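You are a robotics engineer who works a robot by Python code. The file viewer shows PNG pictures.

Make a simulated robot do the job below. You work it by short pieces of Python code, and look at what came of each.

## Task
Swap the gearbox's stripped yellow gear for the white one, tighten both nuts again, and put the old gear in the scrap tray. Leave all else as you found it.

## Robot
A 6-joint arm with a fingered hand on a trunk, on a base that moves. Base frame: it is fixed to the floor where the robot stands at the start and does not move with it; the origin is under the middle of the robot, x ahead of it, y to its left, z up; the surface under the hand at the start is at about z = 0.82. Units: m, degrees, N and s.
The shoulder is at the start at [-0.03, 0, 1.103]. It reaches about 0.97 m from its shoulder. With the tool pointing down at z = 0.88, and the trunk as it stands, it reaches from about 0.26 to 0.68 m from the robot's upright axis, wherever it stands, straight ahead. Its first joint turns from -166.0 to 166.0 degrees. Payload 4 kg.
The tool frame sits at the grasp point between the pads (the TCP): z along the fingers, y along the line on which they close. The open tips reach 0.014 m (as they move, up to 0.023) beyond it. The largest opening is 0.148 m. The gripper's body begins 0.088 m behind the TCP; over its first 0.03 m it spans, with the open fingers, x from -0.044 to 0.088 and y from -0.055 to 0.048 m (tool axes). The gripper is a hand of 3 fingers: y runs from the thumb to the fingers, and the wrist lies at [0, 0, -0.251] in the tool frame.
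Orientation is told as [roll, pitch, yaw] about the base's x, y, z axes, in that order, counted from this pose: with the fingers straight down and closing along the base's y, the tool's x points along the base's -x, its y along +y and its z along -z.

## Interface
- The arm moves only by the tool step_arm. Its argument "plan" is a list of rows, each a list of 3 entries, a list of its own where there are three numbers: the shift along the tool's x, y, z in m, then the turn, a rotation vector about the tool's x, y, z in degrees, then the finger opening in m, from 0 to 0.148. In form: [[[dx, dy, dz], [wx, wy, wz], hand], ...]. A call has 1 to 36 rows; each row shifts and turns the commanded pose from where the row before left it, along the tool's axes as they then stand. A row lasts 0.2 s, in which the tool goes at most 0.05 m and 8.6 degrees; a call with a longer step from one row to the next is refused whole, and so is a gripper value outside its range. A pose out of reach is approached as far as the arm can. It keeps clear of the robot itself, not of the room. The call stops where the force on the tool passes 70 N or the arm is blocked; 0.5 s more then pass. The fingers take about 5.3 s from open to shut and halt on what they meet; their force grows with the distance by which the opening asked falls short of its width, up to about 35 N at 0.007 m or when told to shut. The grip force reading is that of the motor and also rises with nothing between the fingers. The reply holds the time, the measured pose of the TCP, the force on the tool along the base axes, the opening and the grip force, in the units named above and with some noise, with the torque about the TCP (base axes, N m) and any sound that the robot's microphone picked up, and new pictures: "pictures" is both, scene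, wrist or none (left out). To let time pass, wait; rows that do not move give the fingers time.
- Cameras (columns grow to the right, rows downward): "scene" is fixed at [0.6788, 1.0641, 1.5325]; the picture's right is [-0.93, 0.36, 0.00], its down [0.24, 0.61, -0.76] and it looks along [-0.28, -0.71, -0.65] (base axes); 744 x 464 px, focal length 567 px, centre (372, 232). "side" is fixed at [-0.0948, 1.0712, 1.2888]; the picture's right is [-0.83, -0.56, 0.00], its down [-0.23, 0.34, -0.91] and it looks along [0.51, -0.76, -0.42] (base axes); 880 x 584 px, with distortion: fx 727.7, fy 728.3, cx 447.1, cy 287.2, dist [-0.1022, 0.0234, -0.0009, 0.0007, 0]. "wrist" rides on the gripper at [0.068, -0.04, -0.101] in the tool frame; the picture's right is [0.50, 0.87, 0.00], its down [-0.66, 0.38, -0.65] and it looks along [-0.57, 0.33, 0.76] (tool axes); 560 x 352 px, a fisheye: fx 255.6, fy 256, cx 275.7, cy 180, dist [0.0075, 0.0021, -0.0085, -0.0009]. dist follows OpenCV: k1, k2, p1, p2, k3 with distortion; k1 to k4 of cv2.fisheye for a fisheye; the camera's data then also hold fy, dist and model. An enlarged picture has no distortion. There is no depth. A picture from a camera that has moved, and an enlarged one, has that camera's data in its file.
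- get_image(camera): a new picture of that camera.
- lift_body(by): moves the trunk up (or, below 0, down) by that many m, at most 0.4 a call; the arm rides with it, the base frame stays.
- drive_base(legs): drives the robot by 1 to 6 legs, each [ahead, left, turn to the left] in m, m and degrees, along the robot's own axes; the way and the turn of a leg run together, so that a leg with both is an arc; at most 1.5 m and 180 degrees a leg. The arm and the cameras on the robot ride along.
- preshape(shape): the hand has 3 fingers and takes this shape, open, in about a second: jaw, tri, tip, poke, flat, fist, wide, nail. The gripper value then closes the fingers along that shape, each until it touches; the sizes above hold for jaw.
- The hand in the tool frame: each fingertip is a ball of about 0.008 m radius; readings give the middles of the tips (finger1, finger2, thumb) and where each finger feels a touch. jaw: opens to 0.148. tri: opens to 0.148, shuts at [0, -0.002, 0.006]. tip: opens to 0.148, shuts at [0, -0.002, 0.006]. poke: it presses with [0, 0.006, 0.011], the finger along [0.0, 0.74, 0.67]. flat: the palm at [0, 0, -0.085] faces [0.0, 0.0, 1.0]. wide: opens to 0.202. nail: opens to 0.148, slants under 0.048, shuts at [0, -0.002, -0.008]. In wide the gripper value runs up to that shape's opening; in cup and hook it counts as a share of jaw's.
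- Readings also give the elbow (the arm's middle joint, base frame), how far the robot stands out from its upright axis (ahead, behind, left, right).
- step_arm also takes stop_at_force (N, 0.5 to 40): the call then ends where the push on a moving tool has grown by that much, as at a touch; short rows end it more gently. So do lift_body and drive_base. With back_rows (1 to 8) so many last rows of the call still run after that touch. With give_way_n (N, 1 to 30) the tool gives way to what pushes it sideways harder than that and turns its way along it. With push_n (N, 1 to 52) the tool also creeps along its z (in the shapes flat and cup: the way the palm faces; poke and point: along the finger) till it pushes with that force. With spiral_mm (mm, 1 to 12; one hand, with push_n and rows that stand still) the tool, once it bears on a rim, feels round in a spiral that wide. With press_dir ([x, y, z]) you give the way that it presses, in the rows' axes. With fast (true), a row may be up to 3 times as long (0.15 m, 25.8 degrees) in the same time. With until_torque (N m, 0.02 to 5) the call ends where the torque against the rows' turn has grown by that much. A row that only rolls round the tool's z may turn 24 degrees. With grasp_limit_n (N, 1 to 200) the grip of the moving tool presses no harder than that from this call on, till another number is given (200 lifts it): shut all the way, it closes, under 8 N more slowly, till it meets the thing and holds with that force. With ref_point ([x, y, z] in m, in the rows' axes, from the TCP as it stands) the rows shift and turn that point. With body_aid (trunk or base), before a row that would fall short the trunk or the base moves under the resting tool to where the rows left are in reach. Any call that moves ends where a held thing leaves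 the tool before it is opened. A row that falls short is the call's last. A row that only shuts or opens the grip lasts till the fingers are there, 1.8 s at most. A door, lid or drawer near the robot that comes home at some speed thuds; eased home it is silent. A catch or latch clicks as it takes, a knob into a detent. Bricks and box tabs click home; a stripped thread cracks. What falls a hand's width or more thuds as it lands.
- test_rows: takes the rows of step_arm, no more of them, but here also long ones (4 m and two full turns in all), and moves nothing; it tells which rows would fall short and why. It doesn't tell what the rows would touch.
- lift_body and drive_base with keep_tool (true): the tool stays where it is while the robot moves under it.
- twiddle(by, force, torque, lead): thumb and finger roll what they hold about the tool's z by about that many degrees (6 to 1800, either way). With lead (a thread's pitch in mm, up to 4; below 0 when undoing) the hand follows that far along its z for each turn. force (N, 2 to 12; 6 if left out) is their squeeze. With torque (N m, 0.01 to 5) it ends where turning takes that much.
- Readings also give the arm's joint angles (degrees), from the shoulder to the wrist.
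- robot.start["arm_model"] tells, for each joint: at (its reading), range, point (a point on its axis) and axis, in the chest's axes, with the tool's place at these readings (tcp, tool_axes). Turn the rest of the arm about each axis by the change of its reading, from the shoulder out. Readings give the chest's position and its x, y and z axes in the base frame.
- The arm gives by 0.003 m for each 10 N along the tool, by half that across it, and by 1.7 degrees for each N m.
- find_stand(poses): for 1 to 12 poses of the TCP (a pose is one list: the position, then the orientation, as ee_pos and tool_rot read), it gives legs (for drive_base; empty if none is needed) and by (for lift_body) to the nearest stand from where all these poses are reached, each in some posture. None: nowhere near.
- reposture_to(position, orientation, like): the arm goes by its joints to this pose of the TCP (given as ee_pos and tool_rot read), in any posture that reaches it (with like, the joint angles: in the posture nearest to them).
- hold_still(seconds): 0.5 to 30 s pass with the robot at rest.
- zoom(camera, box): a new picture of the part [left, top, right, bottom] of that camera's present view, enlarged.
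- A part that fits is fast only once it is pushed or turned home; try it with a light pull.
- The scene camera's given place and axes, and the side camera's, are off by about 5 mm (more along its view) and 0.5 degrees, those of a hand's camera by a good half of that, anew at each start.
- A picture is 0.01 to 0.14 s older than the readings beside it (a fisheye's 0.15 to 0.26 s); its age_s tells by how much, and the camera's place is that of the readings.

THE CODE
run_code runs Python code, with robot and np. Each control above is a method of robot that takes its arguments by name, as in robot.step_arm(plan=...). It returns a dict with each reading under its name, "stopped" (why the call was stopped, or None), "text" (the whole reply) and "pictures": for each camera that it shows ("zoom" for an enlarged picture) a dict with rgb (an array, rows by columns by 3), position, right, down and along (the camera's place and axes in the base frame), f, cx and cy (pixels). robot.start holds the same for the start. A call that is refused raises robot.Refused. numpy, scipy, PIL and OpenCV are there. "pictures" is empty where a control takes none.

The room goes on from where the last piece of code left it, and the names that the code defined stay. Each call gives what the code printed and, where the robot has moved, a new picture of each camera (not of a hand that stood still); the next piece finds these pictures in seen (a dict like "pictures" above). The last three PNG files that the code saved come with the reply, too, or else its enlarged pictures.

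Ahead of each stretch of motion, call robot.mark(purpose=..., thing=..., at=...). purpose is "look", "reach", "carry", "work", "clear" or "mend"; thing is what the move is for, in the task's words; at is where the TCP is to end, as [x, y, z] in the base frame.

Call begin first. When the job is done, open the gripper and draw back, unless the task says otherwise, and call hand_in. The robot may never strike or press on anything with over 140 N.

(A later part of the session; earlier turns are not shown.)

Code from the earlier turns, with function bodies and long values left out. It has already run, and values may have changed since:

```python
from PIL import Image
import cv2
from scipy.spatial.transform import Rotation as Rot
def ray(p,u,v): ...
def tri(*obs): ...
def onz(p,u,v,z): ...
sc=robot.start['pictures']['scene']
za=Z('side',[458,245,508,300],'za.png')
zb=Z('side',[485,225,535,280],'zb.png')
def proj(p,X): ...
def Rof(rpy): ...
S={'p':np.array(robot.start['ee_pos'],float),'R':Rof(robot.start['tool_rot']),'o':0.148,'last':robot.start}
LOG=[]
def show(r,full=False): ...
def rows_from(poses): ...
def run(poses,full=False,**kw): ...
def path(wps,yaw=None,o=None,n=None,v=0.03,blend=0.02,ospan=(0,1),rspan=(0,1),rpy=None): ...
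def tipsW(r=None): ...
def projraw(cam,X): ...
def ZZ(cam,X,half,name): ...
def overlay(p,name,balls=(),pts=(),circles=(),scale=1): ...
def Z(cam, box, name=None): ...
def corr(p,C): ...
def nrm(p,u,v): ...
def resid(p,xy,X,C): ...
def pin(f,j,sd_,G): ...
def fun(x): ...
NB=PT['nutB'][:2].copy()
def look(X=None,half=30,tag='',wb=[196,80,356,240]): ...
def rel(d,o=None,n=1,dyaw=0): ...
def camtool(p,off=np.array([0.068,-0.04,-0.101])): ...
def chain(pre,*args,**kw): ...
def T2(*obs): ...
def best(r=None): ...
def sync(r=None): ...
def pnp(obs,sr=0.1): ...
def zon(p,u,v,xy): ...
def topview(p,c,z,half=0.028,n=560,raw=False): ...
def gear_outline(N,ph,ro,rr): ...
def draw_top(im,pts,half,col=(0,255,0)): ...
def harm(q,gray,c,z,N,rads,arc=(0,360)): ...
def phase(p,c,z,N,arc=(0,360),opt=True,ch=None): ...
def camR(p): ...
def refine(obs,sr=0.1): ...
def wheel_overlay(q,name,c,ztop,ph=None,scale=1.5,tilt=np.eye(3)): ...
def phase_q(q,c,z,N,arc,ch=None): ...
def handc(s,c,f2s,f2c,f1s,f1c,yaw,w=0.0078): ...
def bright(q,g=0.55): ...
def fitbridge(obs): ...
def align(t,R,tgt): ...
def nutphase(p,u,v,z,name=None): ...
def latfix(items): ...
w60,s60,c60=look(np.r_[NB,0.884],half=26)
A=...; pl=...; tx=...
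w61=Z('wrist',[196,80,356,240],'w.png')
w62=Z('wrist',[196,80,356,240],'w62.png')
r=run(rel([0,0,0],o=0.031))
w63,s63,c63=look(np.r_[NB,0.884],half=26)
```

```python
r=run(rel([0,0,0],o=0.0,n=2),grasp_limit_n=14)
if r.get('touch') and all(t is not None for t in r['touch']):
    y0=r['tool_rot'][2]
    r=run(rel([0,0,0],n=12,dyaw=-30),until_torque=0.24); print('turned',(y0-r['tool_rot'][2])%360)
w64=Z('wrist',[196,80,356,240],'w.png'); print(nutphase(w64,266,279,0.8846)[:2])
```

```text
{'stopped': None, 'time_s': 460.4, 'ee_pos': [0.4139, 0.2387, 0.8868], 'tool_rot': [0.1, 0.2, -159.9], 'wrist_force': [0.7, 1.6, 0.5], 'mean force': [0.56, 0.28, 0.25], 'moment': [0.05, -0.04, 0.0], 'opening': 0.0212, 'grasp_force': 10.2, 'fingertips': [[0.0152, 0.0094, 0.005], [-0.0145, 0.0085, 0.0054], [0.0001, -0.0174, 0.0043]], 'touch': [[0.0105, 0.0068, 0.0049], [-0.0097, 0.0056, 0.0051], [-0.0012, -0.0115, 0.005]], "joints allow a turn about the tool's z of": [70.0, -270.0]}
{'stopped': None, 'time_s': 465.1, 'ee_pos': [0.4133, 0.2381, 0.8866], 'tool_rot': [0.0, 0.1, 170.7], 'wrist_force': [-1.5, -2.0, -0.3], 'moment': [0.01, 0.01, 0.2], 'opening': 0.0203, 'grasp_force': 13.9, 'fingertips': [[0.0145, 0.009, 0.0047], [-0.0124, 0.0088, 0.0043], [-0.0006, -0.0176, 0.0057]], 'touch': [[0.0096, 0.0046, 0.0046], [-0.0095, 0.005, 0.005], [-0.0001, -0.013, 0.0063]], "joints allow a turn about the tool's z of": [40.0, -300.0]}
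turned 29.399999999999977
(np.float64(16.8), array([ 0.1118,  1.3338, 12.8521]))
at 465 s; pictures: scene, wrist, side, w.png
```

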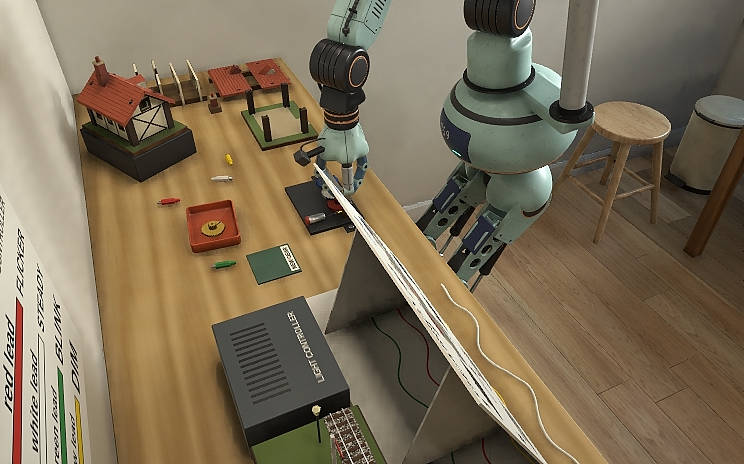

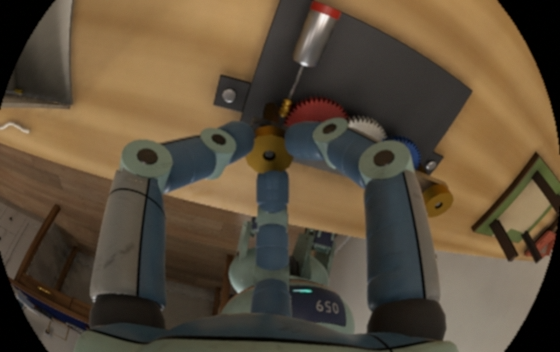

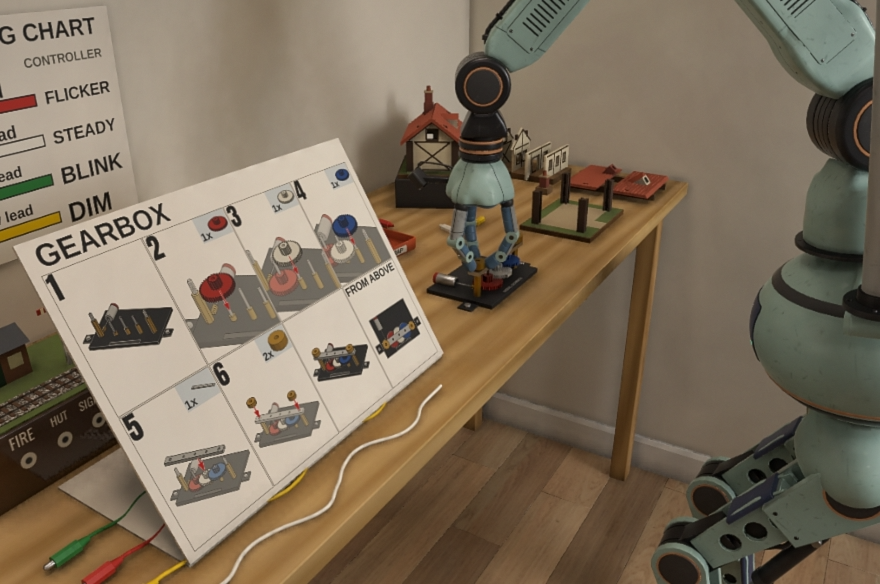

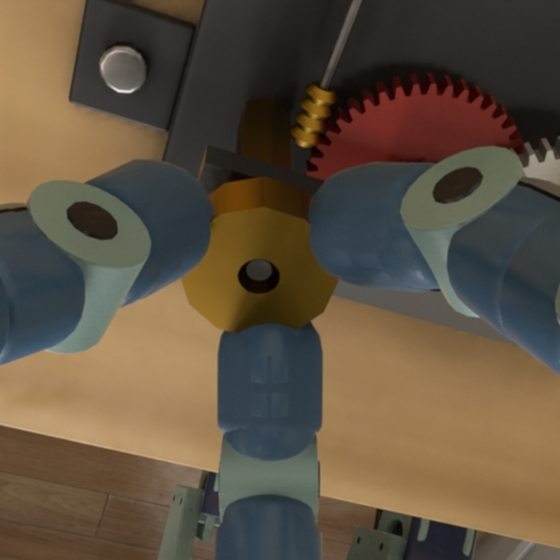

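```python
r=run(rel([0,0,0],n=3,dyaw=-7),until_torque=0.08)
robot.mark(purpose='clear',thing='second nut',at=[0.44,0.17,1.0])
r=run(rel([0,0,0],o=0.04,n=2))
w65=Z('wrist',[196,80,356,240],'w65.png'); print(nutphase(w65,262,277,0.8846)[:2])
if not r.get('touch'):
    sync(); p0=S['p'].copy()
    r=run(path([[*p0[:2],0.95],[0.44,0.17,1.0]],o=0.08,n=12,blend=0.03,ospan=(0.3,1)))
f1=Z('side',[410,210,560,325],'f1.png'); f2=Z('side',[458,245,508,300],'f2.png'); f3=Z('side',[485,225,535,280],'f3.png')
```

```text
{'stopped': None, 'time_s': 465.9, 'ee_pos': [0.413, 0.2381, 0.8866], 'tool_rot': [-0.1, 0.1, 163.9], 'wrist_force': [-2.1, -3.7, -0.2], 'moment': [0.02, -0.03, 0.21], 'opening': 0.0203, 'grasp_force': 13.9, 'fingertips': [[0.0147, 0.0087, 0.0047], [-0.0124, 0.0088, 0.0043], [-0.0006, -0.0176, 0.0057]], 'touch': [[0.011, 0.0049, 0.0052], [-0.0095, 0.0054, 0.0049], [0.0017, -0.0132, 0.0062]], "joints allow a turn about the tool's z of": [30.0, -310.0]}
{'stopped': None, 'time_s': 467.2, 'ee_pos': [0.4132, 0.2385, 0.8871], 'tool_rot': [0.0, 0.2, 163.6], 'wrist_force': [1.2, -0.2, 0.5], 'mean force': [-0.72, -0.82, -0.74], 'moment': [0.02, -0.01, -0.01], 'opening': 0.0393, 'grasp_force': 0.1, 'fingertips': [[0.0239, 0.0141, 0.006], [-0.0248, 0.0143, 0.0056], [-0.0005, -0.0282, 0.0063]], "joints allow a turn about the tool's z of": [30.0, -310.0]}
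(np.float64(13.9), array([ 0.1672,  0.213 , 12.7787]))
{'stopped': None, 'time_s': 470.0, 'ee_pos': [0.439, 0.1714, 1.0024], 'tool_rot': [-0.1, 0.2, 163.6], 'wrist_force': [-0.4, 0.2, 0.6], 'moment': [-0.02, -0.02, -0.03], 'opening': 0.0791, 'grasp_force': 0.1, 'fingertips': [[0.0422, 0.0239, 0.0057], [-0.0402, 0.0244, 0.0064], [-0.0002, -0.0478, 0.0058]], "joints allow a turn about the tool's z of": [40.0, -300.0]}
at 470 s; pictures: scene, wrist, side, f1.png, f2.png, f3.png
```

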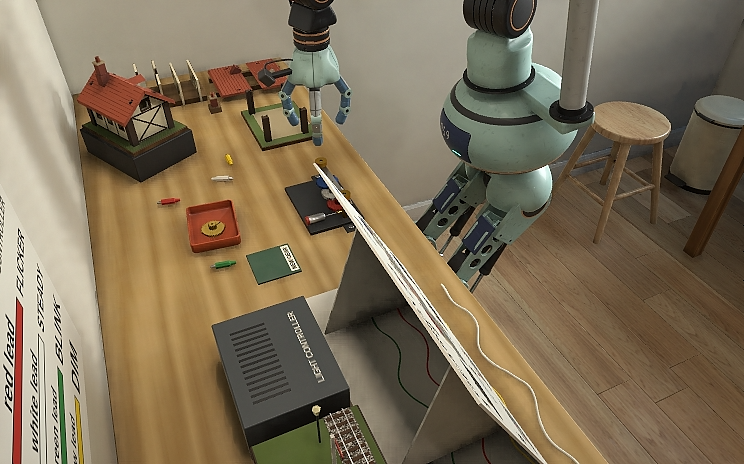

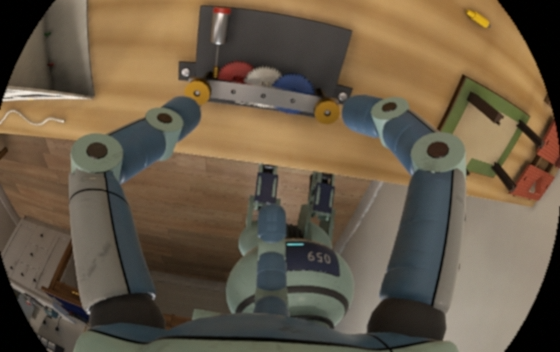

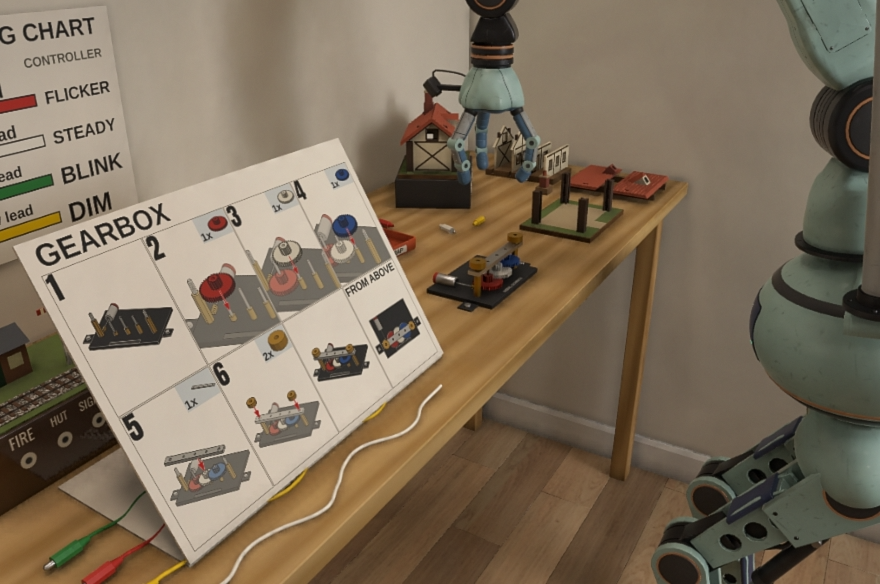

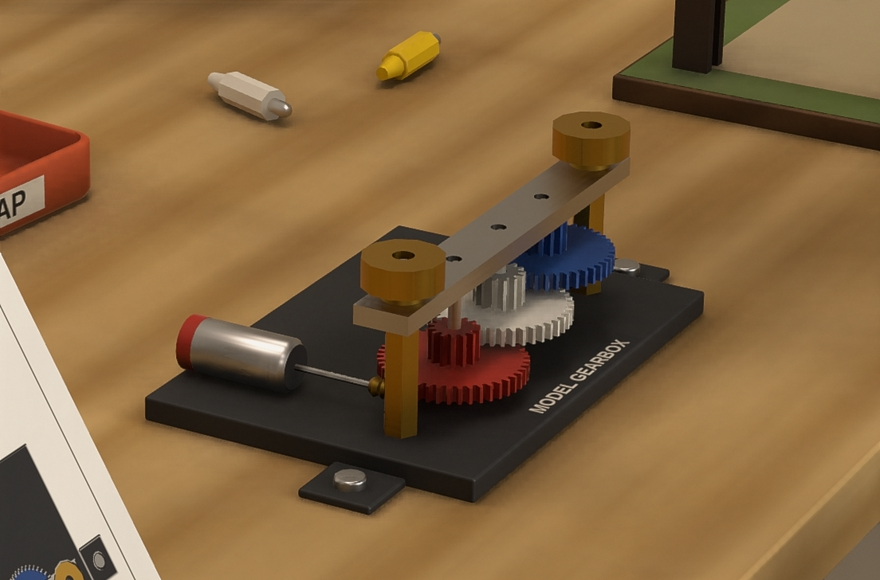

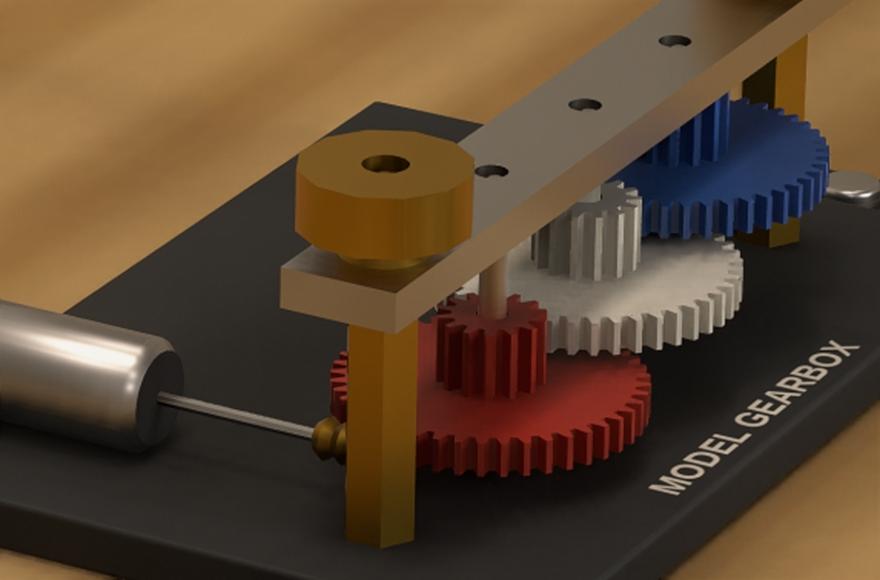

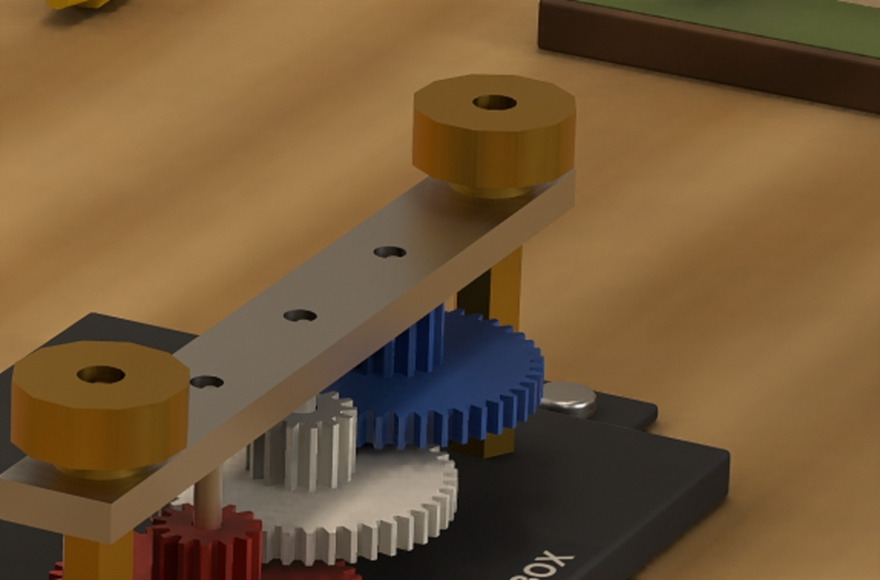

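```python
def shift(a,b,u,v,w=40,h=20):
    A=a['rgb'][v-h:v+h,u-w:u+w,0].astype(np.float32); B=b['rgb'][v-h:v+h,u-w:u+w,0].astype(np.float32)
    return cv2.findTransformECC(A,B,np.eye(2,3,dtype=np.float32),cv2.MOTION_TRANSLATION)[1][:,2]
print('second nut lower by mm',shift(za,f2,385,163)[1]/6.69,shift(zb,f3,101,374)[1]/6.69,'first',shift(zb,f3,494,102,36,18)[1]/6.2,'ref',shift(za,f2,378,108)[1]/6.2)
print([k for r in LOG for k in r if 'sound' in k or 'hear' in k])
now=robot.get_image(camera='scene')['pictures']['scene']['rgb']
d=np.abs(cv2.GaussianBlur(now,(0,0),1).astype(int)-cv2.GaussianBlur(sc['rgb'],(0,0),1)).max(2)
Image.fromarray(np.clip(d*4,0,255).astype(np.uint8)).save('diff.png')
_=ZZ('scene',[0.62,0.22,0.83],55,'tray.png'); _=Z('wrist',[170,0,360,140],'top.png')
```

```text
second nut lower by mm 0.04523088 0.030577688 first 0.0412822 ref -0.0023378567
[]
at 470 s; pictures: diff.png, tray.png, top.png
```

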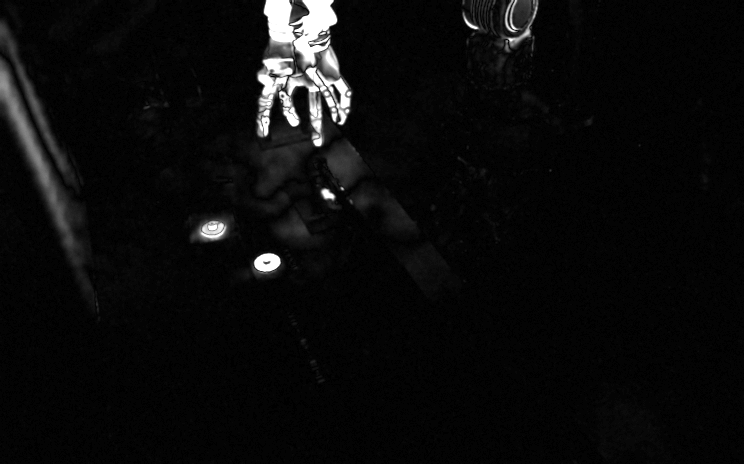

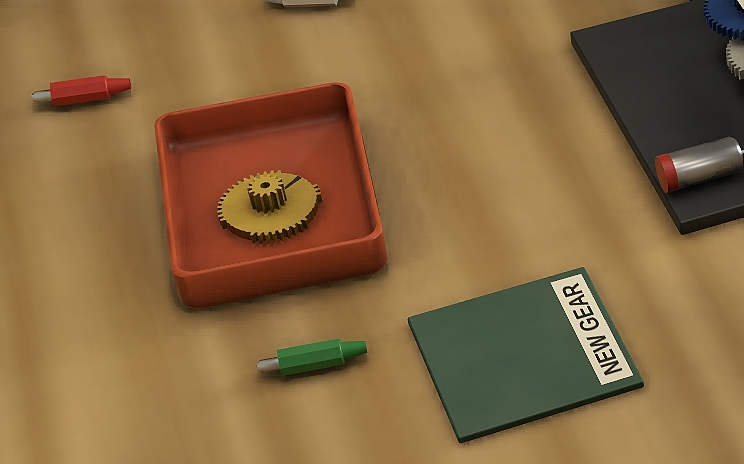

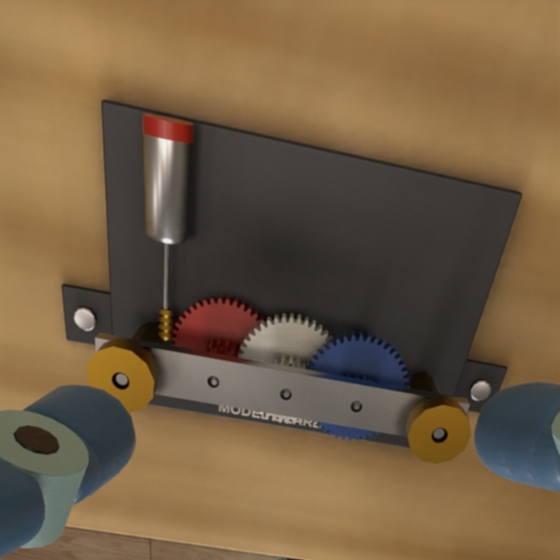

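Request:
hand_in()

```text
Handed in.
```

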